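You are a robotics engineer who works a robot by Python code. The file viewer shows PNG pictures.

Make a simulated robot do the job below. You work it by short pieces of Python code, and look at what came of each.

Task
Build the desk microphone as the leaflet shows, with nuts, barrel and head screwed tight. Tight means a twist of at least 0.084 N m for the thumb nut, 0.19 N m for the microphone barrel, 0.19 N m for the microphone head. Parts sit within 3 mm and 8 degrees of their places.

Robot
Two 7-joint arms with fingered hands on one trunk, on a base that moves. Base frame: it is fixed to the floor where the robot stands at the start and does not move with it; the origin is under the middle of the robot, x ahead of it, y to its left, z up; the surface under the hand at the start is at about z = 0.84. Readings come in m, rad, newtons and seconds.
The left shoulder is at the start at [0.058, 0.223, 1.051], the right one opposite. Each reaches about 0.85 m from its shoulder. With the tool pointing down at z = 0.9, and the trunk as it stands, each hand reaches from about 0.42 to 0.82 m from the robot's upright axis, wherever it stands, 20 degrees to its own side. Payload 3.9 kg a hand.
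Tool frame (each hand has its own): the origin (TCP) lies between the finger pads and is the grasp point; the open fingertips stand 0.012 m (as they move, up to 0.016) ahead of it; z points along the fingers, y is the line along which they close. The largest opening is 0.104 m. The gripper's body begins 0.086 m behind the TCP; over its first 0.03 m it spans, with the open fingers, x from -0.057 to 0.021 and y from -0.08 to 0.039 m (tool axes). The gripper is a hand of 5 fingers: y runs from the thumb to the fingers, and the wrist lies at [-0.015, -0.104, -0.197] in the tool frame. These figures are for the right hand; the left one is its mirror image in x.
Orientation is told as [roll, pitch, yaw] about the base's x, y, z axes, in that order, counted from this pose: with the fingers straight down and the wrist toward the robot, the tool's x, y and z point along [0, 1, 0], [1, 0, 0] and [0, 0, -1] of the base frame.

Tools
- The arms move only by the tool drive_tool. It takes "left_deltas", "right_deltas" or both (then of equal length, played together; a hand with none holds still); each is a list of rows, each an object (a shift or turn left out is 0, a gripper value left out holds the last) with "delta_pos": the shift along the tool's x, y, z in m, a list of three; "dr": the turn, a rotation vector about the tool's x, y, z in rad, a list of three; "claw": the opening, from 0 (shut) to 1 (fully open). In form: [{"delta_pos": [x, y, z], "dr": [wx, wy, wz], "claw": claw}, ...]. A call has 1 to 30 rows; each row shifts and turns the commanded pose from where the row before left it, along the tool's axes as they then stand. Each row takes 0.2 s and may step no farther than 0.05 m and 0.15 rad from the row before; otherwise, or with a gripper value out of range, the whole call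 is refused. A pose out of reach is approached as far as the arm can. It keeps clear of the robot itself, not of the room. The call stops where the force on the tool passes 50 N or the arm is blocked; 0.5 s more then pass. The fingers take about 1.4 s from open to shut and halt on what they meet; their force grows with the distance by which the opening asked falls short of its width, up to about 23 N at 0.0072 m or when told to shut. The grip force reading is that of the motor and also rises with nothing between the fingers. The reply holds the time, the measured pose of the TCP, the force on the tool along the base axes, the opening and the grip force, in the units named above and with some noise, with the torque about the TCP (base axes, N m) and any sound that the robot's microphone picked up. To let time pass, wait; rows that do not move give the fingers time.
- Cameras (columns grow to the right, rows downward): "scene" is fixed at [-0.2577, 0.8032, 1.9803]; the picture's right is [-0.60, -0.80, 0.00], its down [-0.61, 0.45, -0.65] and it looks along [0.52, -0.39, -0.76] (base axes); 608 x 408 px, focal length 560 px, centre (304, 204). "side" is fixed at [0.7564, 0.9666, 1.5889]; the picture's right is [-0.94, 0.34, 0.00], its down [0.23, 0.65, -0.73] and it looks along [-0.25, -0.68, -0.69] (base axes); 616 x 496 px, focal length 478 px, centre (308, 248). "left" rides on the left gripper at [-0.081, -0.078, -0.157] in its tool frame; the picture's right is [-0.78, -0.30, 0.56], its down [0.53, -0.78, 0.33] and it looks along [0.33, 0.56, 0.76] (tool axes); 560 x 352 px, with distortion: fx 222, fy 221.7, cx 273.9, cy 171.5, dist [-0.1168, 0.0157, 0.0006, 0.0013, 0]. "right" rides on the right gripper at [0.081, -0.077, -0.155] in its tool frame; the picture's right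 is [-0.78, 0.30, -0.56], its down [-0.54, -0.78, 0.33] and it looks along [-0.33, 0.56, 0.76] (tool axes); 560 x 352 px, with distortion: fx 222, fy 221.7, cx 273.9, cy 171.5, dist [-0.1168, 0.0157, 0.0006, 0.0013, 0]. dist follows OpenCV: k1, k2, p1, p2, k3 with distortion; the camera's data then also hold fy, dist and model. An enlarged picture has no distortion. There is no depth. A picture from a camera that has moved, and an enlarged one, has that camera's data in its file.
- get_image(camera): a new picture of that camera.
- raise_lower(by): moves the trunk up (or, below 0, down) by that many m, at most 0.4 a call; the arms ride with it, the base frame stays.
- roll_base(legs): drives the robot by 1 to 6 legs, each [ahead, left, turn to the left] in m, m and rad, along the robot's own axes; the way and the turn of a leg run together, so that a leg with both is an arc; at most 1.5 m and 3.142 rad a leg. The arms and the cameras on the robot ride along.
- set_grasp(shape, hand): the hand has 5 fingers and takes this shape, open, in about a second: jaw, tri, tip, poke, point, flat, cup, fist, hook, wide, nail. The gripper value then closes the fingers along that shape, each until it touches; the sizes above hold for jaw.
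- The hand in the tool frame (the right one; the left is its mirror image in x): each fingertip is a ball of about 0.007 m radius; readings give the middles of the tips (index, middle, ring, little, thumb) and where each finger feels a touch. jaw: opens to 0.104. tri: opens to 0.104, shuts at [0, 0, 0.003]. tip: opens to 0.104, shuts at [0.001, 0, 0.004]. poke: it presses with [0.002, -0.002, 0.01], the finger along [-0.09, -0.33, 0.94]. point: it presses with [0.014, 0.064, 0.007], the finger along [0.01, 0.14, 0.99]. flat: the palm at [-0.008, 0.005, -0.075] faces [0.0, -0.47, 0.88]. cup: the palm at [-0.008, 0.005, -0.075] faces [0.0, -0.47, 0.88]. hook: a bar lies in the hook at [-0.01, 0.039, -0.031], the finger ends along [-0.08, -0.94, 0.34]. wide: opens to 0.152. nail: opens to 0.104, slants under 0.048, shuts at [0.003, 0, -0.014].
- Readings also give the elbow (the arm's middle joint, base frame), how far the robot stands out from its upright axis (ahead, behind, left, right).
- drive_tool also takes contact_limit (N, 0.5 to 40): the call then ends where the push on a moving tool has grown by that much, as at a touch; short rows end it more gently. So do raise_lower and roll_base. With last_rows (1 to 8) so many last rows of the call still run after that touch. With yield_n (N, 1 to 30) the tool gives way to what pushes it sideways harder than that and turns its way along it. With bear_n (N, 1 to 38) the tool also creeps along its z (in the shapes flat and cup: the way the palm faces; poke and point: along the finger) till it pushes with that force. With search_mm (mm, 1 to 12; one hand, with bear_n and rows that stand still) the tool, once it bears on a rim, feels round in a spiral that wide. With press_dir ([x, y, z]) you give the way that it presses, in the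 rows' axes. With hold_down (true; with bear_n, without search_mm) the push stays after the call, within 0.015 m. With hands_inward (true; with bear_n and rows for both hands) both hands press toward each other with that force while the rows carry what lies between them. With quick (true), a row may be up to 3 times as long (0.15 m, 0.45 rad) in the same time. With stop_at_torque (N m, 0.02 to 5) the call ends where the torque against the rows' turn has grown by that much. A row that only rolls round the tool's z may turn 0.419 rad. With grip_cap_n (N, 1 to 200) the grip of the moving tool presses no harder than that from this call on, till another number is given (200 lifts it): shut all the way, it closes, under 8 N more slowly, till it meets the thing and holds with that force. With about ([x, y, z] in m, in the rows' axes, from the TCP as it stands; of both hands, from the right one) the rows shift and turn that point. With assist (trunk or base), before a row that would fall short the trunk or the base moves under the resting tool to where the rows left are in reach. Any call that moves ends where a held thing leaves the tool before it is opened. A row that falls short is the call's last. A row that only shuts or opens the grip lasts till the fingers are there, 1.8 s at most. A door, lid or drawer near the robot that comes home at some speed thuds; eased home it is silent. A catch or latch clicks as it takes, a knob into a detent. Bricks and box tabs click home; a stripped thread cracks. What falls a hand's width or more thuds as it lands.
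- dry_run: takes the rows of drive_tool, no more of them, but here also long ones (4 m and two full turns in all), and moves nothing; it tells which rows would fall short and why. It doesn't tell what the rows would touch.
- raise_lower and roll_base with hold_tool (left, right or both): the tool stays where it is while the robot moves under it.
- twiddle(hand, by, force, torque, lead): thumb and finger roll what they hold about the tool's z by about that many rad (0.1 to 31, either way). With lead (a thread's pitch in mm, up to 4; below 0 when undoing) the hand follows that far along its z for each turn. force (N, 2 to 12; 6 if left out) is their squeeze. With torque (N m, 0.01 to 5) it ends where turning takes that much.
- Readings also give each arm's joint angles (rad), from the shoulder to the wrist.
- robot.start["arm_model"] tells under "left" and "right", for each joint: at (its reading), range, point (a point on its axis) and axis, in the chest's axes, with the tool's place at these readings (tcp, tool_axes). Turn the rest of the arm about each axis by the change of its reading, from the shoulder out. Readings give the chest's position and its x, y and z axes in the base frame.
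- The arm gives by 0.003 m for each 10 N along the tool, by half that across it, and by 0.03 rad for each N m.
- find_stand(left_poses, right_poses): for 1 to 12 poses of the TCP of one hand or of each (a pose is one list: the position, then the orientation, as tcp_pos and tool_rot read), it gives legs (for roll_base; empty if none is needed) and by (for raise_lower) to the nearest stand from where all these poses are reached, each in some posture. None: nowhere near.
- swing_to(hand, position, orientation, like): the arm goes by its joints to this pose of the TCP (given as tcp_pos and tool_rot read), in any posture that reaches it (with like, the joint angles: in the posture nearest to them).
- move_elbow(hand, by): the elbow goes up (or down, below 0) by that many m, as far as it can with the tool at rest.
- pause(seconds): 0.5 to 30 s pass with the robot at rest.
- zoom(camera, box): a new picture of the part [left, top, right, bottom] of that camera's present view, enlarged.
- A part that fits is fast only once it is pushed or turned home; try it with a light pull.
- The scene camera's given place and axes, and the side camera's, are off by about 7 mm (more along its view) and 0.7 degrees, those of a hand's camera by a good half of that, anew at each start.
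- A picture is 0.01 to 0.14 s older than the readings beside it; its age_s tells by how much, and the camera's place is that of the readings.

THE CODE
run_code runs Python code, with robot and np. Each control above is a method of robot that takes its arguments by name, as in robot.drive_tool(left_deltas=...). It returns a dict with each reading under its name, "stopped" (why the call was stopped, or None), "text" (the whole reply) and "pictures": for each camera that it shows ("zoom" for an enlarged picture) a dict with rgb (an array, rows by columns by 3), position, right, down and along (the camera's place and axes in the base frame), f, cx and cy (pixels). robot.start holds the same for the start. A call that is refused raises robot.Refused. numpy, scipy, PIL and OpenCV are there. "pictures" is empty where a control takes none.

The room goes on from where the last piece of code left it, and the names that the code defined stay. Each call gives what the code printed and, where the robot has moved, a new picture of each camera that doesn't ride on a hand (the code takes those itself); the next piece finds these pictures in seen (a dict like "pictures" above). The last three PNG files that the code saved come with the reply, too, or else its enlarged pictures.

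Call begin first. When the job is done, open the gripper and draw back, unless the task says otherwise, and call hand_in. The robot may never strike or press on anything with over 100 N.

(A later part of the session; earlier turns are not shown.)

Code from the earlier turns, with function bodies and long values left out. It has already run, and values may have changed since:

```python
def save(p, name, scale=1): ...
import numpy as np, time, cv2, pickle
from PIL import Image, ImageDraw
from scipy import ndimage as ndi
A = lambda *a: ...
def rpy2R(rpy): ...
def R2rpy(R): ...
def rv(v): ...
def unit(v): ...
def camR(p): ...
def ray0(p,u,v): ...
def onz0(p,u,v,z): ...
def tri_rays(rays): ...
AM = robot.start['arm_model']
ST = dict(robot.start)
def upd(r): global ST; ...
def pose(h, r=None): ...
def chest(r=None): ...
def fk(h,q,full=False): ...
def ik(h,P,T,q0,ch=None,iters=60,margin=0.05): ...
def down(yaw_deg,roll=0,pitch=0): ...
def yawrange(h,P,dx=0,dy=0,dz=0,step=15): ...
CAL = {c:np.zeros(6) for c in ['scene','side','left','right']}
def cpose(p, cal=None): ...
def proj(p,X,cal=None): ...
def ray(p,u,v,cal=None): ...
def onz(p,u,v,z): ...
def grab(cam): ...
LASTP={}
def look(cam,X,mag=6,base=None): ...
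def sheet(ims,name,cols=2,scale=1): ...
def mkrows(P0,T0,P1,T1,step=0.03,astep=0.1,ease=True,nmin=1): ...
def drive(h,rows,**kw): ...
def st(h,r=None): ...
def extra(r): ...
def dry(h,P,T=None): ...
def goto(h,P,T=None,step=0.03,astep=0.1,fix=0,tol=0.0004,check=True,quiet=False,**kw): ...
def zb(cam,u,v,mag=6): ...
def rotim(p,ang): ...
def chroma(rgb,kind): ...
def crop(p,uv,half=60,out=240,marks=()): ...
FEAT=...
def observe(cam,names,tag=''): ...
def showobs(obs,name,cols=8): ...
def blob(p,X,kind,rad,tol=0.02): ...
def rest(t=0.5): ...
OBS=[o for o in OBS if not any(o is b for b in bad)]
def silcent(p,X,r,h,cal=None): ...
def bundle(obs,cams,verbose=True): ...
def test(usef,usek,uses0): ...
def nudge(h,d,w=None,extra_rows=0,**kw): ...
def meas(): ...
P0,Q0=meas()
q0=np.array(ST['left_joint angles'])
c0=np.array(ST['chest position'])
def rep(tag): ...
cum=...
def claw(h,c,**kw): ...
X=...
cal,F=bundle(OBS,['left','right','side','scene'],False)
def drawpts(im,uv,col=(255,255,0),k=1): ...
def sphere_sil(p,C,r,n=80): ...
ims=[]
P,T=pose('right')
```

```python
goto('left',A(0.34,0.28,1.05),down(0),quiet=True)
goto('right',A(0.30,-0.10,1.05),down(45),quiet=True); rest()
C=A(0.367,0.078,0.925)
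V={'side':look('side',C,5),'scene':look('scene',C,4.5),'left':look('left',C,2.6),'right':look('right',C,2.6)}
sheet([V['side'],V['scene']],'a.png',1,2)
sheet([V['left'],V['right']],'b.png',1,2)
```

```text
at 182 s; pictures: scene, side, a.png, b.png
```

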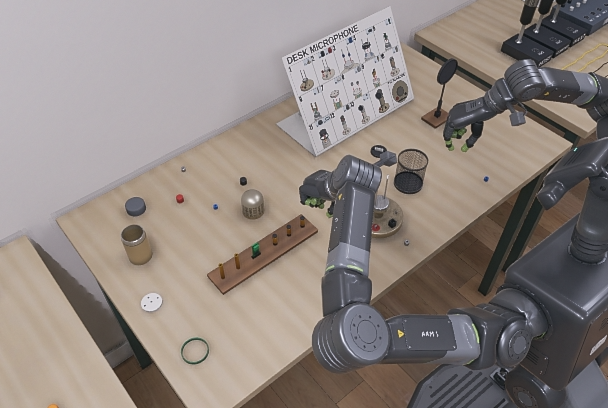

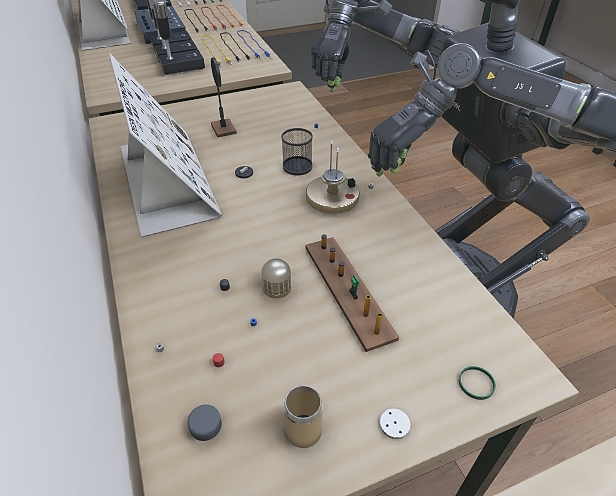

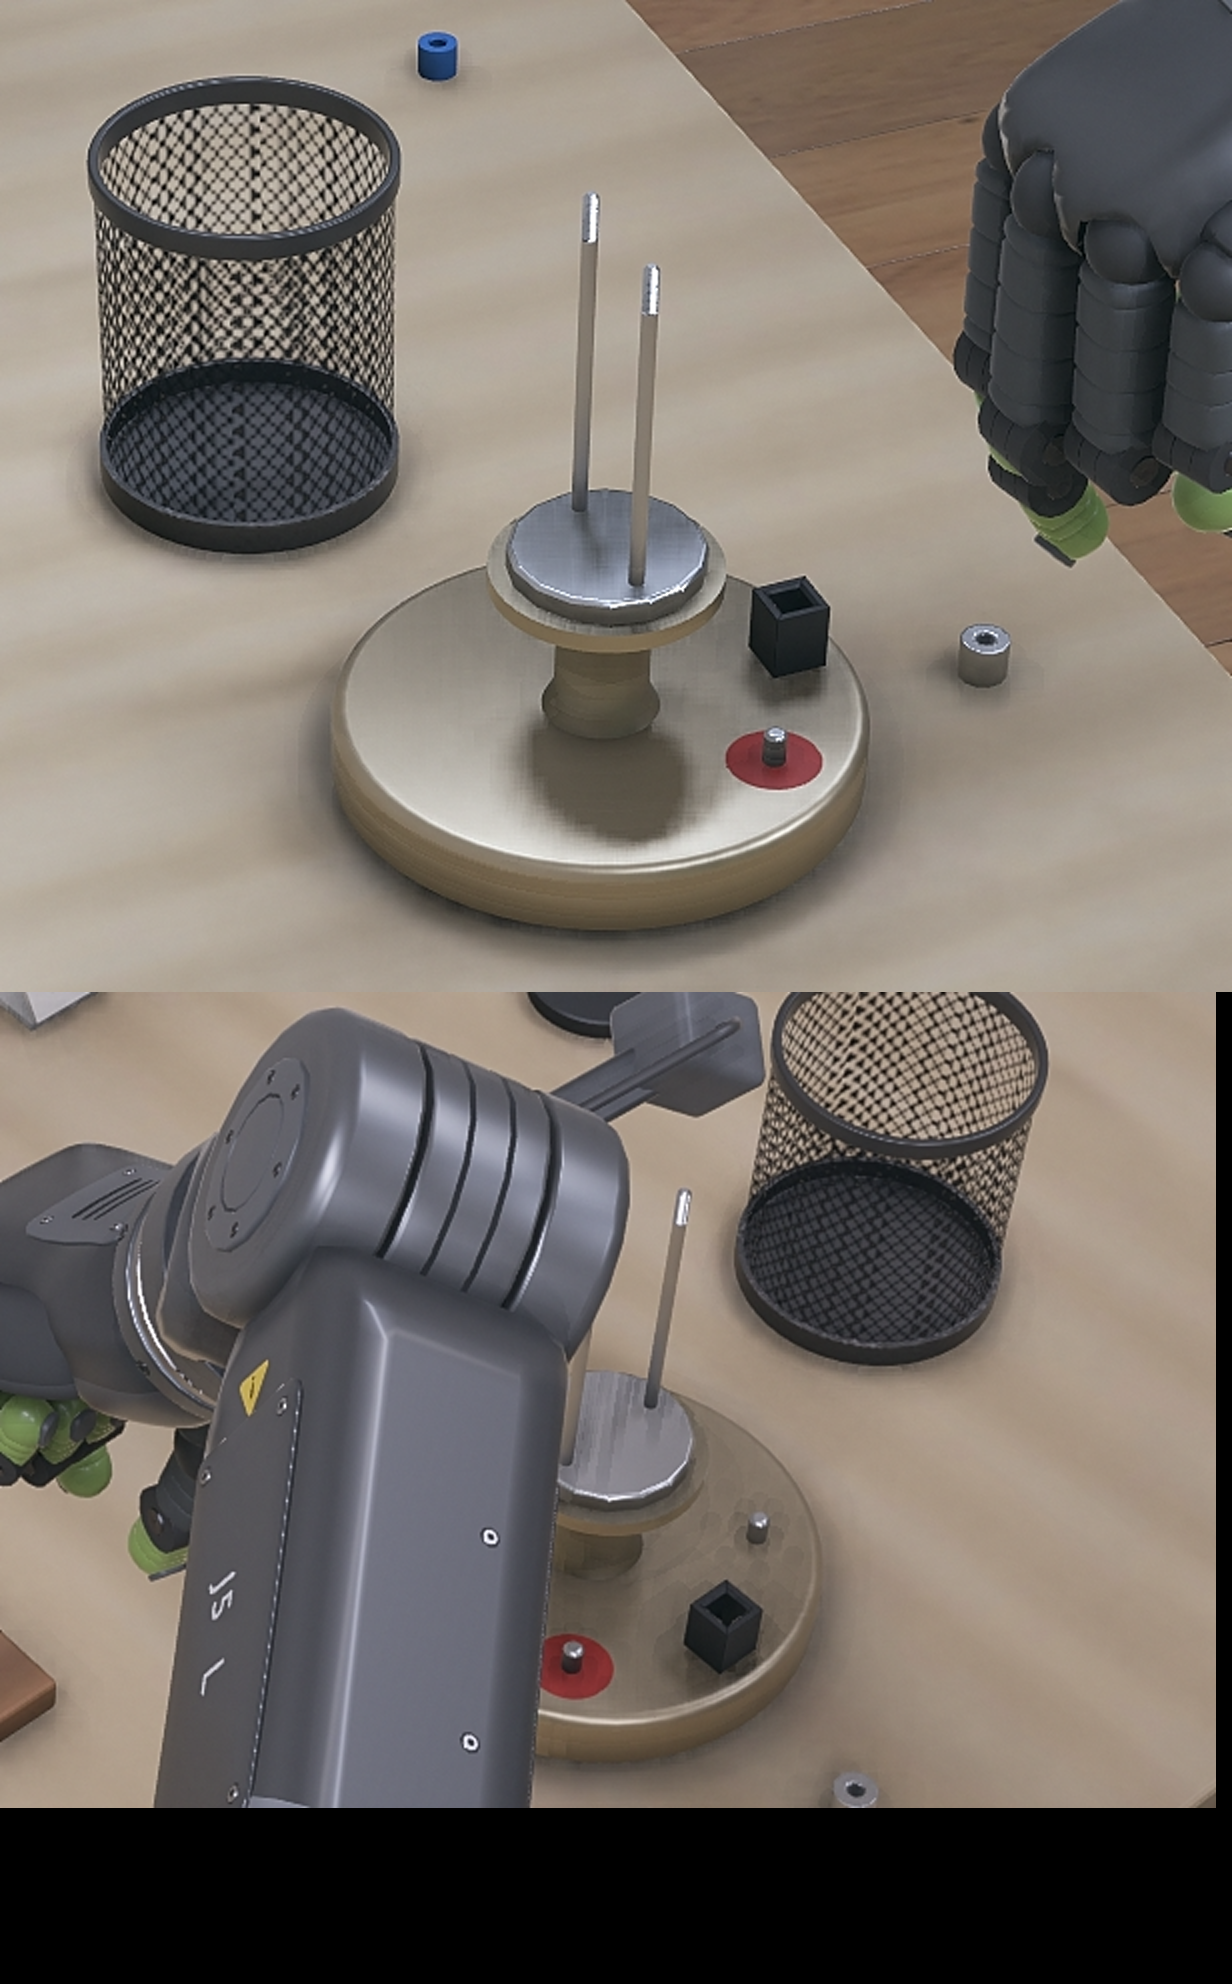

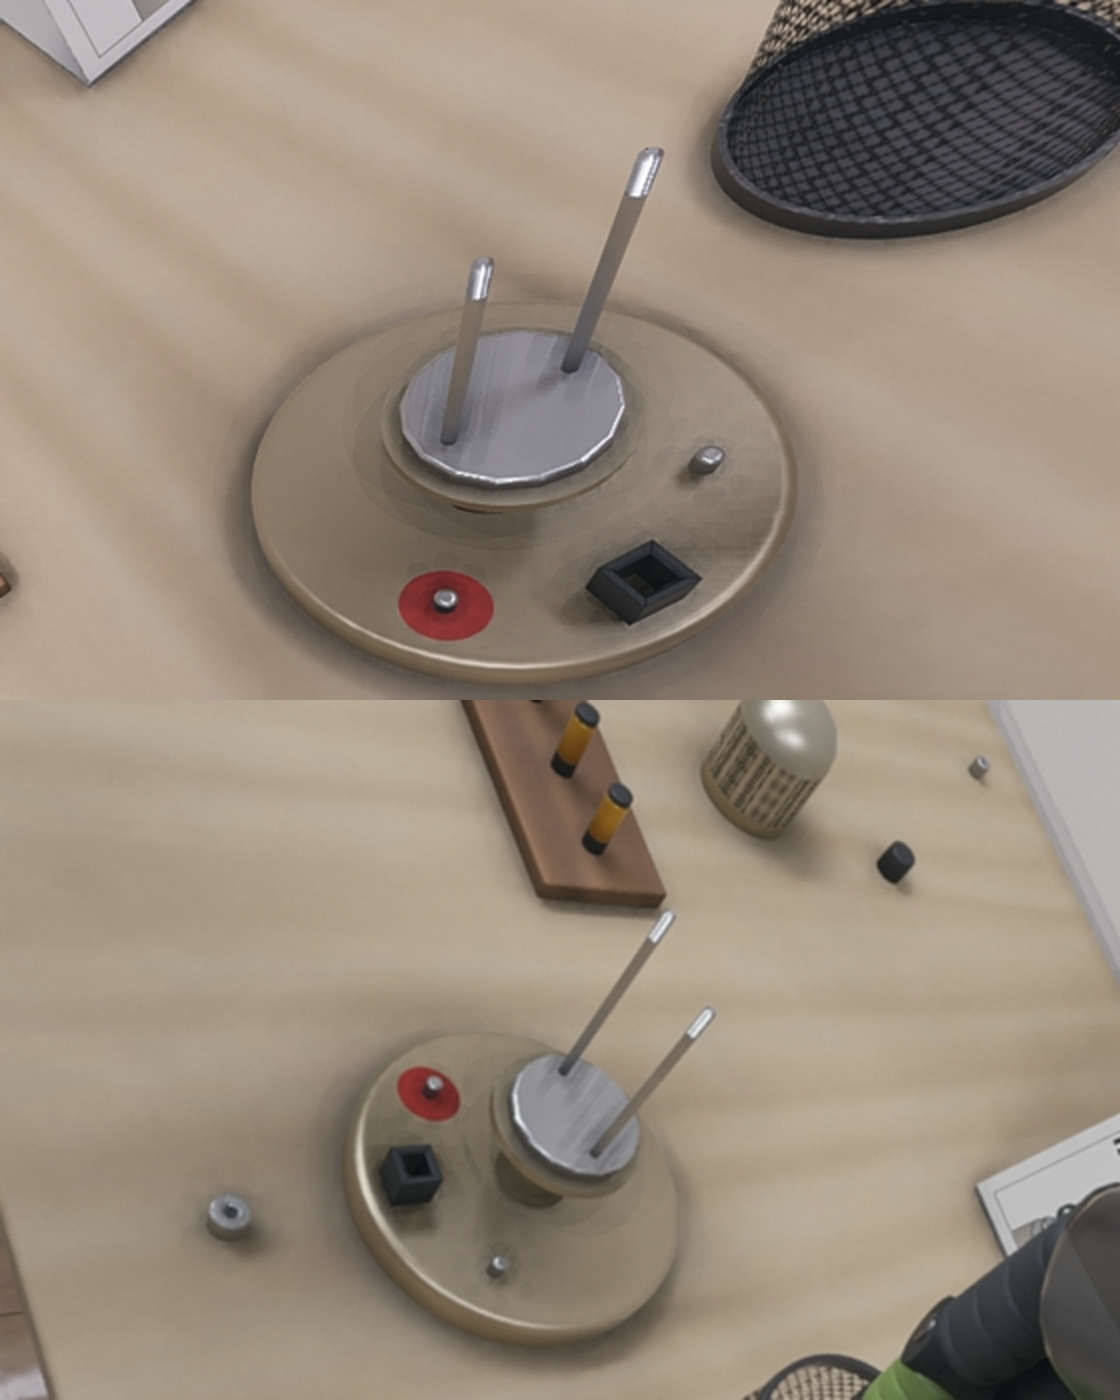

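```python
def tri(lst):
    X,e=tri_rays([ray(p,u,v) for p,u,v in lst]); return X,(e*1000).round(1)
def pk(c,u,v):
    if c=='scene': v-=992
    if c=='right': v-=700
    return (V[c],(u+.5)/2-.5,(v+.5)/2-.5)
K={'tipL':[('side',652,269),('left',483,262),('right',669,916)],
'tipR':[('side',592,198),('scene',684,1192),('left',652,152),('right',709,1011)],
'baseL':[('side',636,580),('scene',565,1460),('left',449,438),('right',565,1070)],
'baseR':[('side',580,506),('scene',651,1403),('left',571,367),('right',597,1153)],
'pinRed':[('side',775,733),('scene',573,1647),('left',446,597),('right',434,1083)],
'pinBlk':[('scene',759,1519),('left',711,454),('right',499,1263)],
'sock':[('side',791,597),('scene',724,1602),('left',655,576),('right',416,1164)],
'nut2':[('side',985,638),('scene',855,1789),('right',230,1211)],
'plat':[('side',606,547),('left',513,404),('right',578,1112)]}
KP={}
for k,l in K.items(): KP[k],e=tri([pk(*a) for a in l]); print(k,KP[k],e)
lib = r'''
Z=A(0,0,1)
def frame(ax):
    ax=unit(ax); a=unit(np.cross(A(0,1,0) if abs(ax[1])<0.9 else A(1,0,0),ax)); return a,np.cross(ax,a),ax
def e_circle(p,C,r,ax=Z,part='all',n=None):
    a,b,ax=frame(ax); o,_=cpose(p)
    n=n or 48
    v=o-C; ph=np.arctan2(v@b,v@a)
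    t={'all':np.linspace(0,2*np.pi,n,endpoint=False),'near':np.linspace(-1.4,1.4,n//2),'far':np.pi+np.linspace(-1.4,1.4,n//2)}[part]+ph
    return C+r*(np.outer(np.cos(t),a)+np.outer(np.sin(t),b)), -np.outer(np.sin(t),a)+np.outer(np.cos(t),b)
def e_sides(p,C,r,h0,h1,ax=Z,n=12):
    a,b,ax=frame(ax); o,_=cpose(p); v=o-C; dh=np.hypot(v@a,v@b); ph=np.arctan2(v@b,v@a); al=np.arccos(min(0.999,r/max(dh,1e-6)))
    P=[];s=np.linspace(h0,h1,n)
    for sg in(1,-1): P.append(C+r*(np.cos(ph+sg*al)*a+np.sin(ph+sg*al)*b)+np.outer(s,ax))
    return np.vstack(P), np.tile(ax,(2*n,1))
def e_line(P0,P1,n=12):
    s=np.linspace(0.08,0.92,n); return P0+np.outer(s,P1-P0), np.tile(unit(P1-P0),(n,1))
def cat(*es): return np.vstack([e[0] for e in es]),np.vstack([e[1] for e in es])
def e_cyl(p,C,r,h,ax=Z,ri=None,top='all',n=48):
    # C: middle of the bottom face
    ax=unit(ax); es=[e_circle(p,C+ax*h,r,ax,top,n),e_circle(p,C,r,ax,'near',n),e_sides(p,C,r,0.08*h,0.92*h,ax,max(4,int(min(20,h/r*4))))]
    if ri: es.append(e_circle(p,C+ax*h,ri,ax,'all',n//2))
    return cat(*es)
def smooth(p):
    if '_s' not in p:
        f=np.sqrt(p['rgb'].astype(np.float32))*16
        p['_s']=cv2.GaussianBlur(f,(0,0),0.8)
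    return p['_s']
def handmask(p):
    if '_m' not in p:
        f=cv2.GaussianBlur(p['rgb'].astype(np.float32),(0,0),1); r,g,b=f[...,0],f[...,1],f[...,2]
        m=(g>r*1.08)&(g>b*1.35)&(r>b*1.05)&(g>35)
        p['_m']=ndi.binary_dilation(ndi.binary_opening(m,iterations=1),iterations=3)
    return p['_m']
def find_edges(p,P,Tn,w):
    uv=proj(p,P); t=proj(p,P+Tn*1e-4)-uv; t/=np.linalg.norm(t,axis=1)[:,None]+1e-12; nn=np.c_[-t[:,1],t[:,0]]
    s=np.arange(-w-1,w+1.01,0.5); S=smooth(p); prof=0
    for k in(-1.,0,1.):
        g=uv[:,None]+nn[:,None]*s[None,:,None]+k*t[:,None]
        prof=prof+cv2.remap(S,g[...,0].astype(np.float32),g[...,1].astype(np.float32),cv2.INTER_LINEAR,borderMode=cv2.BORDER_REPLICATE)/3
    G=np.linalg.norm(prof[:,2:]-prof[:,:-2],axis=2); s=s[1:-1]
    ismax=np.zeros_like(G,bool); ismax[:,1:-1]=(G[:,1:-1]>=G[:,:-2])&(G[:,1:-1]>=G[:,2:])
    sc=np.sqrt(G)*ismax*np.exp(-0.5*(s/(w*0.8))**2); j=np.clip(sc.argmax(1),1,len(s)-2); i=np.arange(len(j))
    a,b,c=G[i,j-1],G[i,j],G[i,j+1]; off=s[j]+0.5*np.clip(0.5*(a-c)/np.minimum(a-2*b+c,-1e-6),-1,1)
    tgt=uv+nn*off[:,None]; H,W=S.shape[:2]
    ok=(uv[:,0]>2)&(uv[:,0]<W-3)&(uv[:,1]>2)&(uv[:,1]<H-3)&(sc.max(1)>0)
    ti=np.clip(np.round(tgt).astype(int),0,[W-1,H-1]); ok&=~handmask(p)[ti[:,1],ti[:,0]]
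    if p.get('excl') is not None: ok&=~p['excl'][ti[:,1],ti[:,0]]
    return tgt,nn,np.clip((b-2)/8,0,1)*ok
def fit(model,x0,pics,sig,wmm=(2,1.2,0.7,0.4,0.3),verbose=False):
    # model(x,p)->(points,tangents); sig: prior sd of each parameter
    x0=np.array(x0,float); x=x0.copy(); sig=np.array(sig,float)*np.ones(len(x))
    for w in wmm:
        data=[]
        for p in pics:
            P,Tn=model(x,p); o,R=cpose(p); s=p['f']/((P.mean(0)-o)@R)[2]/1000
            data.append(find_edges(p,P,Tn,max(1.5,np.ceil(w*s)))+(max(0.6,w*s*0.25),))
        def res(y):
            x=x0+y*sig; out=[y*1.5]
            for p,(tgt,nn,wt,sc) in zip(pics,data):
                e=((proj(p,model(x,p)[0])-tgt)*nn).sum(1)/sc
                out.append(np.sqrt(wt)*np.sign(e)*np.sqrt(np.log1p(e*e)))
            return np.concatenate(out)
        y=(x-x0)/sig; r=res(y)
        for it in range(6):
            J=np.array([(res(y+1e-3*e)-r)/1e-3 for e in np.eye(len(y))]).T
            dy=-np.linalg.solve(J.T@J,J.T@r); 
            for a in(1,0.5,0.2):
                r2=res(y+a*dy)
                if r2@r2<r@r: y=y+a*dy; r=r2; break
            else: break
        x=x0+y*sig
    q=[]
    for p,(tgt,nn,wt,sc) in zip(pics,data):
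        e=((proj(p,model(x,p)[0])-tgt)*nn).sum(1); q.append(round(float((wt*(np.abs(e)<0.8)).mean()),2))
    global FITQ; FITQ=q
    if verbose: print('fit',x,'support',q)
    return x
def over(p,es,half_mm=None,out=400,center=None,cols=((255,255,0),(0,255,255),(255,0,255),(255,80,0))):
    if isinstance(es,tuple): es=[es]
    Ps=[e[0] if isinstance(e,tuple) else np.atleast_2d(e) for e in es]
    uv=proj(p,np.vstack(Ps)); c=(uv.min(0)+uv.max(0))/2 if center is None else proj(p,center)
    o,R=cpose(p); s=p['f']/((Ps[0].mean(0)-o)@R)[2]/1000
    half=half_mm*s if half_mm else (uv.max(0)-uv.min(0)).max()*0.7
    k=out/(2*half); M=np.array([[k,0,out/2-c[0]*k],[0,k,out/2-c[1]*k]])
    im=cv2.warpAffine(p['rgb'],M,(out,out),flags=cv2.INTER_CUBIC)
    for i,P in enumerate(Ps):
        for q in proj(p,P)@M[:,:2].T+M[:,2]:
            if np.abs(q).max()<1e4: cv2.circle(im,(int(round(q[0]*16)),int(round(q[1]*16))),12,cols[i%len(cols)],-1,cv2.LINE_AA,4)
    cv2.putText(im,p['cam'],(3,12),0,0.45,(255,255,255),1)
    return im
'''
open('lib6.py','w').write(lib); exec(lib)
pics=list(V.values())
def m_rod(x,p): return cat(e_sides(p,A(x[0],x[1],0.91),x[2],0.012,0.085,A(x[3],x[4],1),30))
xl=fit(m_rod,[KP['tipL'][0],KP['tipL'][1],0.002,0,0],[V['side'],V['left'],V['right']],[.002,.002,.0005,.01,.01],verbose=True)
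xr=fit(m_rod,[KP['tipR'][0],KP['tipR'][1],0.002,0,0],pics,[.002,.002,.0005,.01,.01],verbose=True)
sheet([over(p,[m_rod(xl,p),m_rod(xr,p)],60,500) for p in pics],'a.png',2)
```

```text
tipL [0.3664 0.0917 0.9956] [0.7 0.6 0.3]
tipR [0.368  0.0582 0.9961] [0.3 0.6 0.5 0.3]
baseL [0.3669 0.0923 0.9095] [0.4 0.3 0.8 0.5]
baseR [0.368  0.0582 0.9093] [0.3 0.2 1.1 0.9]
pinRed [0.3359 0.1119 0.8691] [0.5 0.8 0.9 0.8]
pinBlk [0.3389 0.036  0.8682] [0.7 0.5 0.3]
sock [0.3151 0.073  0.8793] [0.3 1.9 1.9 0.7]
nut2 [0.2586 0.0723 0.852 ] [0.4 0.5 0.4]
plat [0.3671 0.0748 0.9082] [0.6 0.9 0.5]
fit [ 0.3669  0.0922  0.0019  0.0016 -0.0039] support [0.86, 0.82, 1.0]
fit [ 0.3682  0.0583  0.0019  0.0009 -0.0057] support [0.93, 0.81, 0.99, 1.0]
at 182 s; pictures: a.png
```

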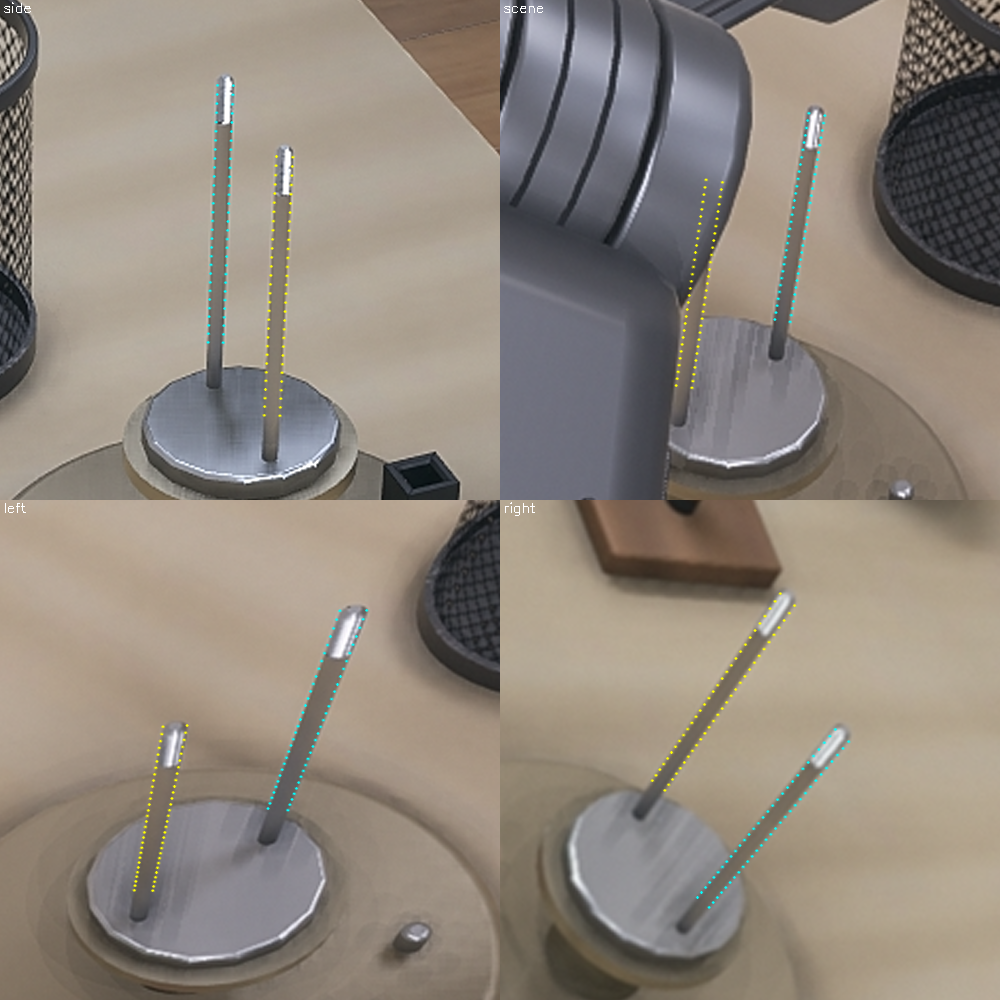

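```python
MIC=A(0.3675,0.0751,np.radians(2.2))
def mic(x,y,z,m=None):
    m=MIC if m is None else m
    c,s=np.cos(m[2]),np.sin(m[2]); return A(m[0]+c*x-s*y,m[1]+s*x+c*y,z)
def roll_to(x,y,order='yx'):
    X,Y,H=ST['robot x, y, heading']; c,s=np.cos(H),np.sin(H)
    def loc(dx,dy,t=0): return [float(c*dx+s*dy),float(-s*dx+c*dy),float(t)]
    legs={'yx':[loc(0,y-Y),loc(x-X,0)],'xy':[loc(x-X,0),loc(0,y-Y)],'d':[loc(x-X,y-Y)]}[order]
    legs=[l for l in legs if np.hypot(l[0],l[1])>0.005]
    r=upd(robot.roll_base(legs=legs)); s=r['stopped']; rest(1.0); print('base',ST['robot x, y, heading'],s,extra(r))
goto('left',A(0.34,0.28,1.12),down(0),quiet=True)
goto('right',A(0.33,-0.12,1.12),down(0),quiet=True)
roll_to(-0.01,0.28)
print(st('left')); print(st('right'))
for h,P in [('left',A(0.7433,0.4595,0.855)),('left',A(0.661,0.3965,0.85)),('left',A(0.835,0.395,0.85)),('right',A(0.69,0.288,0.855))]:
    for y in (0,30,-30): print(h,P,y,dry(h,P,down(y))['text'].split('\n')[0][:150])
print('wall',onz(LASTP['side'],128,348,0.841),onz(LASTP['side'],100,170,0.841))
Image.new('RGB',(8,8)).save('a.png')
```

```text
base [-0.0121, 0.2787, 0.001] None 
l p=[0.4817 0.5607 1.1201] rpy=[ 0.2  0.1 -0.1] F=[ 0.2 -0.2 -0.1] T=[0.01, -0.01, -0.03] w=0.0148 g=0.0 stop=None
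r p=[0.4723 0.159  1.1192] rpy=[-0.2  0.3  0.3] F=[ 0.1 -0.  -0. ] T=[0.03, -0.03, 0.01] w=0.0158 g=0.0 stop=None
left [0.7433 0.4595 0.855 ] 0 left hand would fall short: row 8, 9 (row 8: joint 1, 2 at its end (1 is at the shoulder); short by 0.042 m and 0.0 rad; another posture of the arm re
left [0.7433 0.4595 0.855 ] 30 left hand would fall short: row 7, 8, 9 (row 7: joint 1, 2 at its end (1 is at the shoulder); short by 0.038 m and 0.052 rad; another posture of the a
left [0.7433 0.4595 0.855 ] -30 left hand would fall short: row 8, 9 (row 8: joint 1, 2 at its end (1 is at the shoulder); short by 0.032 m and 0.052 rad; another posture of the arm 
left [0.661  0.3965 0.85  ] 0 left hand would fall short: row 8, 9 (row 8: joint 1, 2 at its end (1 is at the shoulder); short by 0.018 m and 0.0 rad; another posture of the arm re
left [0.661  0.3965 0.85  ] 30 left hand would fall short: row 7, 8, 9 (row 7: joint 1, 2 at its end (1 is at the shoulder); short by 0.026 m and 0.035 rad; another posture of the a
left [0.661  0.3965 0.85  ] -30 left hand would fall short: row 9 (row 9: joint 1, 2 at its end (1 is at the shoulder); short by 0.032 m and 0.035 rad; another posture of the arm rea
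left [0.835 0.395 0.85 ] 0 left hand would fall short: row 6, 7, 8, 9, 10, 11 (row 6: joint 1, 2 at its end (1 is at the shoulder); short by 0.008 m and 0.0 rad; no clear postur
left [0.835 0.395 0.85 ] 30 left hand would fall short: row 6, 7, 8, 9, 10, 11 (row 6: joint 2 at its end (1 is at the shoulder); short by 0.032 m and 0.035 rad; no clear posture
left [0.835 0.395 0.85 ] -30 left hand would fall short: row 7, 8, 9, 10, 11 (row 7: joint 1, 2 at its end (1 is at the shoulder); short by 0.037 m and 0.035 rad; no clear posture
right [0.69  0.288 0.855] 0 every row is in reach
right [0.69  0.288 0.855] 30 every row is in reach
right [0.69  0.288 0.855] -30 every row is in reach
wall [0.8954 0.3719 0.841 ] [ 0.9188 -0.2484  0.841 ]
at 190 s; pictures: scene, side, a.png
```

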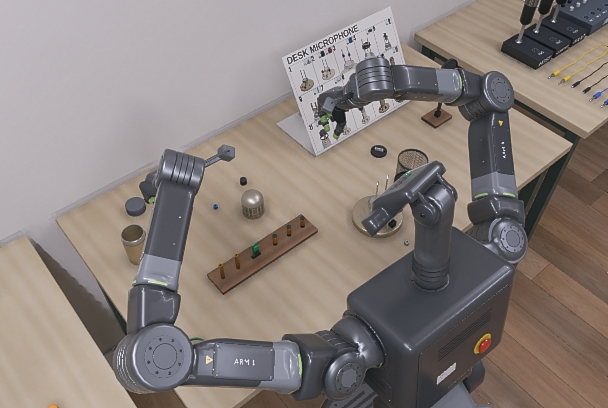

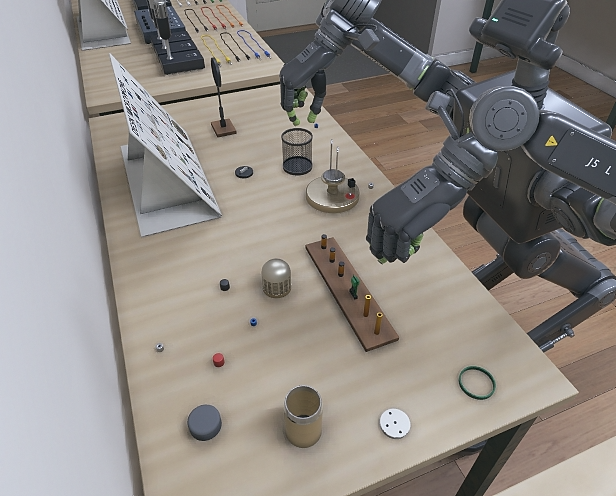

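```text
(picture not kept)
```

```python
lib = r'''
def rod(a,t):
    x,y,z=a; c=np.cos(t); s=np.sin(t); C=1-c
    return np.array([[c+x*x*C,x*y*C-z*s,x*z*C+y*s],[y*x*C+z*s,c+y*y*C,y*z*C-x*s],[z*x*C-y*s,z*y*C+x*s,c+z*z*C]])
AMN={h:dict(p=np.array(AM[h]['point']),a=np.array([unit(a) for a in AM[h]['axis']]),at=np.array(AM[h]['at']),tcp=np.array(AM[h]['tcp']),T=np.array(AM[h]['tool_axes']).T,rg=np.array(AM[h]['range'])) for h in AM}
def fk(h,q,full=False):
    m=AMN[h]; R=np.eye(3); t=np.zeros(3); pts=np.empty((7,3)); axs=np.empty((7,3))
    for i in range(7):
        p=m['p'][i]; a=m['a'][i]; pts[i]=R@p+t; axs[i]=R@a
        R=R@rod(a,q[i]-m['at'][i]); t=pts[i]-R@p
    P=R@m['tcp']+t; T=R@m['T']
    return (P,T,pts,axs) if full else (P,T)
def logR(R): return cv2.Rodrigues(R)[0].ravel()
def ik(h,P,T,q0,ch=None,iters=60,margin=0.05):
    cp,cR = ch or chest()
    Pc=cR.T@(P-cp); Tc=cR.T@T
    rg=AMN[h]['rg']; lo=rg[:,0]+margin; hi=rg[:,1]-margin
    q=np.clip(np.array(q0,float),lo,hi)
    for it in range(iters):
        p,t,pts,axs=fk(h,q,True)
        e=np.concatenate([Pc-p,0.3*logR(Tc@t.T)])
        if e@e<4e-8: break
        J=np.vstack([np.cross(axs,p-pts).T,0.3*axs.T])
        free=np.ones(7,bool)
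        for k in range(3):
            Jf=J*free
            dq=Jf.T@np.linalg.solve(Jf@Jf.T+1e-4*np.eye(6),e)
            bad=((q<=lo+1e-6)&(dq<0))|((q>=hi-1e-6)&(dq>0))
            if not bad.any(): break
            free&=~bad
        dq*=min(1,0.4/max(1e-9,np.abs(dq).max()))
        q=np.clip(q+dq,lo,hi)
    return q,np.linalg.norm(e), cR@pts[3]+cp
def sols(h,P,T,n=60,ch=None,seed=0):
    rng=np.random.default_rng(seed); rg=AMN[h]['rg']; out=[]
    for i in range(n):
        q,e,el=ik(h,P,T,rng.uniform(rg[:,0],rg[:,1]),ch,50)
        if e<1e-3 and not any(np.abs(q-o[0]).max()<0.3 for o in out): out.append((q,el,np.minimum(q-rg[:,0],rg[:,1]-q).min()))
    return sorted(out,key=lambda o:-o[2])
def swingpath(h,q1,n=9):
    q0=np.array(ST[h+'_joint angles']); cp,cR=chest()
    for s in np.linspace(0,1,n):
        p,t,pts,_=fk(h,q0+s*(np.array(q1)-q0),True); print(round(s,2),'tcp',(cR@p+cp).round(2),'elbow',(cR@pts[3]+cp).round(2),'wrist',(cR@pts[5]+cp).round(2))
'''
open('lib7.py','w').write(lib); exec(lib)
print(ST['left_joint angles'],ST['right_joint angles'])
t=time.time()
for nm,P,T in [('now',*pose('left')),('red',A(0.7433,0.4595,0.855),down(0))]:
    print(nm)
    for q,el,m in sols('left',P,T,120)[:14]: print(q.round(2),el.round(2),round(m,2))
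cp,cR=chest(); print('mic')
for q,el,m in sols('left',A(0.3355,0.112,0.875),down(40),120,(cp+A(-0.14,-0.28,0),cR))[:14]: print(q.round(2),el.round(2),round(m,2))
print(time.time()-t)
Image.new('RGB',(8,8)).save('a.png')
```

```text
[-0.342, 2.182, 1.07, 1.777, 1.768, -1.375, 0.737] [2.316, 0.632, -1.412, 1.787, -1.595, 1.696, -1.997]
now
[-0.43  2.16  1.18  1.77  1.72 -1.43  0.74] [0.17 0.76 1.21] 0.41
[-0.42  2.16  1.16  1.77 -1.41  1.42 -2.4 ] [0.16 0.76 1.21] 0.41
[ 2.39  1.02 -1.54  1.77 -1.56  1.61 -2.39] [0.2  0.77 1.17] 0.39
[ 2.59  1.01 -1.8   1.77  1.67 -1.5   0.75] [0.18 0.77 1.19] 0.37
[ 2.34  1.02 -1.47  1.77  1.56 -1.64  0.75] [0.2  0.77 1.16] 0.36
[-0.15  2.27  0.78  1.77 -1.25  1.22 -2.46] [0.13 0.74 1.26] 0.3
[ 2.73  0.98 -1.98  1.77 -1.41  1.42 -2.41] [0.16 0.76 1.21] 0.24
[-0.94  2.14  1.86  1.77 -1.64  1.72 -2.39] [0.22 0.77 1.14] 0.22
[ 2.07  0.97 -1.1   1.77  1.43 -1.81  0.74] [0.23 0.76 1.12] 0.2
[ 0.03  2.46  0.44  1.77 -1.01  1.   -2.57] [0.1  0.7  1.31] 0.11
[ 1.95  0.93 -0.93  1.77 -1.78  1.9  -2.42] [0.25 0.75 1.11] 0.11
[ 2.88  0.93 -2.2   1.77  1.82 -1.31  0.71] [0.15 0.75 1.24] 0.08
[ 0.06  2.51  0.37  1.77  2.21 -0.94  0.52] [0.1  0.69 1.32] 0.06
[-1.1   2.18  2.08  1.77  1.42 -1.83  0.74] [0.24 0.76 1.12] 0.05
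red
[ 1.73  0.37 -1.54  0.85  1.21 -1.02  0.58] [0.36 0.6  1.05] 0.77
[ 1.5   0.29 -0.93  0.85  0.75 -1.23  0.43] [0.36 0.58 0.99] 0.69
[ 1.88  0.34 -1.94  0.85  1.53 -0.87  0.62] [0.36 0.59 1.09] 0.63
[ 1.4   0.19 -0.58  0.85  0.46 -1.31  0.3 ] [0.36 0.55 0.96] 0.59
[ 1.72  0.36 -1.52  0.85 -1.94  1.03 -2.57] [0.36 0.6  1.05] 0.44
[ 1.34  0.03 -0.18  0.85  0.12 -1.37  0.12] [0.36 0.51 0.94] 0.43
[ 1.58  0.33 -1.16  0.85 -2.21  1.16 -2.65] [0.36 0.59 1.01] 0.36
[ 1.99  0.28 -2.24  0.85 -1.34  0.74 -2.54] [0.36 0.58 1.12] 0.33
[ 1.36 -0.2   0.37  0.85 -0.36 -1.34 -0.14] [0.36 0.44 0.95] 0.2
[ 1.41  0.19 -0.59  0.85 -2.67  1.31 -2.84] [0.36 0.55 0.96] 0.16
[ 2.04  0.23 -2.42  0.85  2.   -0.67  0.56] [0.36 0.56 1.13] 0.15
[ 1.4  -0.28  0.58  0.85  2.6   1.29  2.92] [0.35 0.42 0.96] 0.09
[ 2.04 -0.32  2.42  0.85 -2.04 -0.66 -0.44] [0.35 0.41 1.13] 0.08
[ 2.04 -0.33  2.4   0.85  1.13  0.66  2.69] [0.35 0.41 1.13] 0.07
mic
[ 2.22  0.4  -2.04  2.    1.35 -1.54  2.25] [0.19 0.33 1.19] 0.47
[ 2.35  0.33 -2.18  2.   -1.71  1.4  -0.87] [0.17 0.31 1.22] 0.38
[ 2.49  0.21 -2.35  2.    1.54 -1.21  2.29] [0.15 0.28 1.26] 0.21
[ 1.88  0.49 -1.66  2.    1.14 -1.87  2.14] [0.2  0.36 1.09] 0.14
[ 1.85  0.49 -1.63  2.   -2.02  1.9  -1.02] [0.21 0.36 1.08] 0.11
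[ 2.61  0.07 -2.51  2.   -1.48  1.01 -0.86] [0.13 0.23 1.29] 0.06
13.272174596786499
at 190 s; pictures: a.png
```

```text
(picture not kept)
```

```python
q1,e,el=ik('left',A(0.50,0.54,1.16),down(0),[2.5,1.0,-1.7,1.77,1.63,-1.55,0.75]); print(q1,e,el)
swingpath('left',q1)
Image.new('RGB',(8,8)).save('a.png')
```

```text
[ 2.5323  0.8836 -1.6712  1.61    1.6646 -1.5806  0.7237] 3.6970738143416954e-05 [0.2069 0.7403 1.2091]
0.0 tcp [0.48 0.56 1.12] elbow [0.16 0.76 1.22] wrist [0.38 0.57 1.32]
0.12 tcp [0.45 0.67 1.14] elbow [0.09 0.79 1.2 ] wrist [0.33 0.67 1.33]
0.25 tcp [0.42 0.74 1.12] elbow [0.05 0.81 1.15] wrist [0.3  0.75 1.31]
0.38 tcp [0.42 0.76 1.09] elbow [0.04 0.83 1.1 ] wrist [0.29 0.8  1.27]
0.5 tcp [0.44 0.73 1.06] elbow [0.08 0.83 1.06] wrist [0.32 0.81 1.23]
0.62 tcp [0.47 0.68 1.06] elbow [0.13 0.82 1.05] wrist [0.36 0.77 1.23]
0.75 tcp [0.49 0.61 1.08] elbow [0.18 0.8  1.07] wrist [0.4  0.71 1.26]
0.88 tcp [0.5  0.56 1.11] elbow [0.21 0.77 1.13] wrist [0.41 0.63 1.31]
1.0 tcp [0.5  0.54 1.16] elbow [0.21 0.74 1.21] wrist [0.4  0.56 1.36]
at 190 s; pictures: a.png
```

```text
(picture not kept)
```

```python
r=upd(robot.swing_to(hand='left',position=[0.50,0.54,1.16],orientation=[0,0,0],like=q1.tolist())); print(st('left'),r['left_joint angles'],extra(r))
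claw('left',0.33)
goto('left',A(0.70,0.46,1.0),down(0),quiet=True)
goto('left',A(0.7433,0.4595,0.90),down(0)); rest()
ZT=0.841
X=A(0.7433,0.4595,0.849)
ps=[look(c,X) for c in ['left','side','scene','right']]
def m_c(x,p): return e_cyl(p,A(x[0],x[1],x[2]),x[3],x[4])
x=fit(m_c,[X[0],X[1],ZT,0.008,0.015],ps[:2],[.002,.002,.001,.001,.002],verbose=True)
x2=fit(m_c,x,ps[:1],[.002,.002,1e-5,.001,.002],verbose=True)
sheet([over(p,m_c(x,p),22,300) for p in ps if p],'a.png',4)
print(ST['left_fingertips'],ST['left_grip_width'])
```

```text
Traceback (most recent call last):
  File "code27", line 2, in <module>
    r=upd(robot.swing_to(hand='left',position=[0.50,0.54,1.16],orientation=[0,0,0],like=q1.tolist())); print(st('left'),r['left_joint angles'],extra(r))
          ~~~~~~~~~~~~~~^^^^^^^^^^^^^^^^^^^^^^^^^^^^^^^^^^^^^^^^^^^^^^^^^^^^^^^^^^^^^^^^^^^^^^^^^^^^
Refused: it found no way there; nothing moved
at 190 s; pictures: scene, side
```

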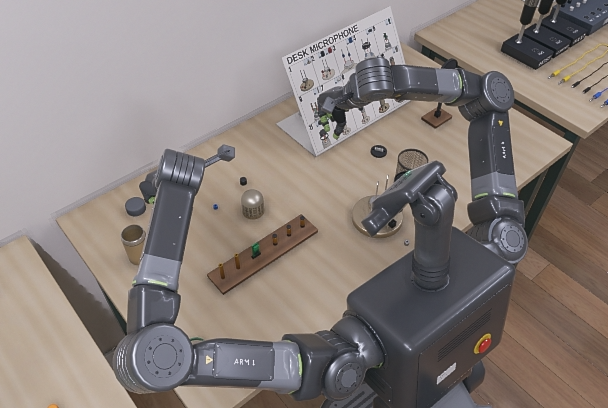

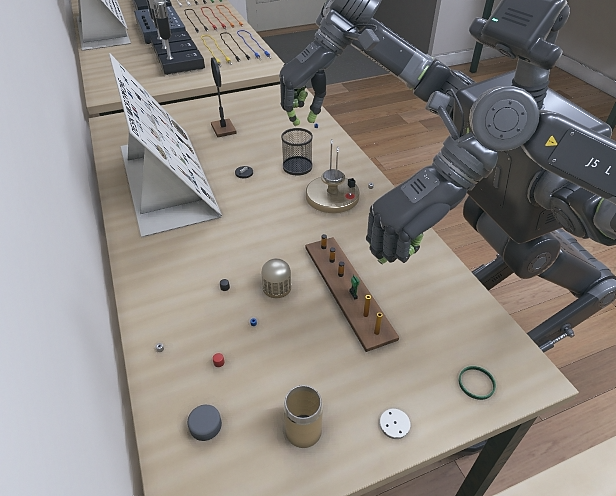

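```python
def swingq(h,q):
    cp,cR=chest(); p,t=fk(h,q)
    r=upd(robot.swing_to(hand=h,position=(cR@p+cp).tolist(),orientation=R2rpy(cR@t).tolist(),like=[float(a) for a in q])); print(st(h),r[h+'_joint angles'],extra(r)); return r
qa=np.array(ST['left_joint angles'])
for s in (0.3,0.65,1.0):
    r=swingq('left',qa+s*(q1-qa))
    if r['stopped']: break
Image.new('RGB',(8,8)).save('a.png')
```

```text
l p=[0.4187 0.7495 1.1087] rpy=[-18.    0.3  24.3] F=[ 0.  -0.3  0.1] T=[0.0, 0.0, 0.0] w=0.0148 g=0.1 stop=None [0.527, 1.822, 0.227, 1.73, 1.763, -1.415, 0.738] 
l p=[0.4768 0.6649 1.0558] rpy=[-30.5   6.4   9.7] F=[-0.4  0.3  0.2] T=[-0.01, 0.01, -0.04] w=0.0148 g=0.0 stop=None [1.464, 1.326, -0.637, 1.679, 1.684, -1.524, 0.737] 
l p=[0.5018 0.5415 1.1594] rpy=[-0.1  0.2  0.2] F=[-0.2 -0.6 -0.7] T=[-0.02, 0.0, 0.0] w=0.0148 g=0.1 stop=None [2.463, 0.88, -1.578, 1.606, 1.625, -1.627, 0.728]
at 197 s; pictures: scene, side, a.png
```

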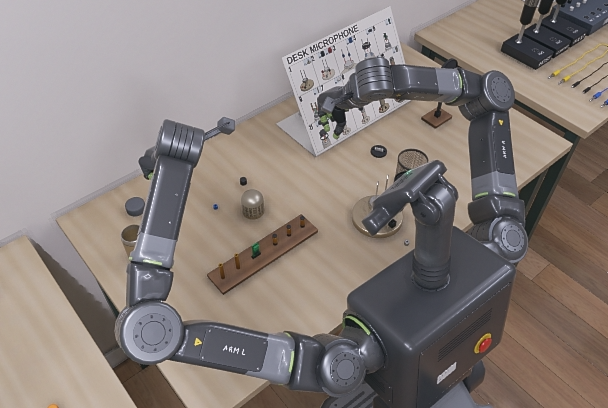

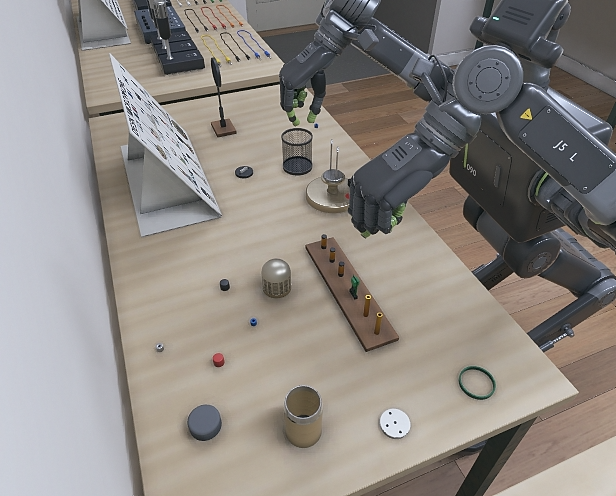

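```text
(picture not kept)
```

```python
claw('left',0.33)
goto('left',A(0.70,0.46,1.0),down(0),quiet=True)
goto('left',A(0.7433,0.4595,0.90),down(0)); rest()
ZT=0.841
X=A(0.7433,0.4595,0.849)
ps=[look(c,X) for c in ['left','side','scene','right']]
def m_c(x,p): return e_cyl(p,A(x[0],x[1],x[2]),x[3],x[4])
x=fit(m_c,[X[0],X[1],ZT,0.008,0.015],ps[:2],[.002,.002,.001,.001,.002],verbose=True)
x2=fit(m_c,x,ps[:1],[.002,.002,1e-5,.001,.002],verbose=True)
sheet([over(p,m_c(x,p),22,300) for p in ps if p],'a.png',4)
print(ST['left_fingertips'],ST['left_grip_width'],ST['left_elbow'],ST['left_joint angles'])
```

```text
l p=[0.7465 0.4626 0.8993] rpy=[0.  0.1 0. ] F=[ 0.8 -0.1 -0.3] T=[0.01, 0.01, 0.01] w=0.0339 g=0.1 stop=None left joints allow a turn about the tool's z of: [0.698, -0.873]
fit [0.7431 0.4589 0.8385 0.0092 0.0179] support [0.31, 0.67]
Traceback (most recent call last):
  File "code29", line 10, in <module>
    x2=fit(m_c,x,ps[:1],[.002,.002,1e-5,.001,.002],verbose=True)
ValueError: operands could not be broadcast together with shapes (88,2) (86,2)
at 204 s; pictures: scene, side, 555_zoom.png, 556_zoom.png, 558_zoom.png
```

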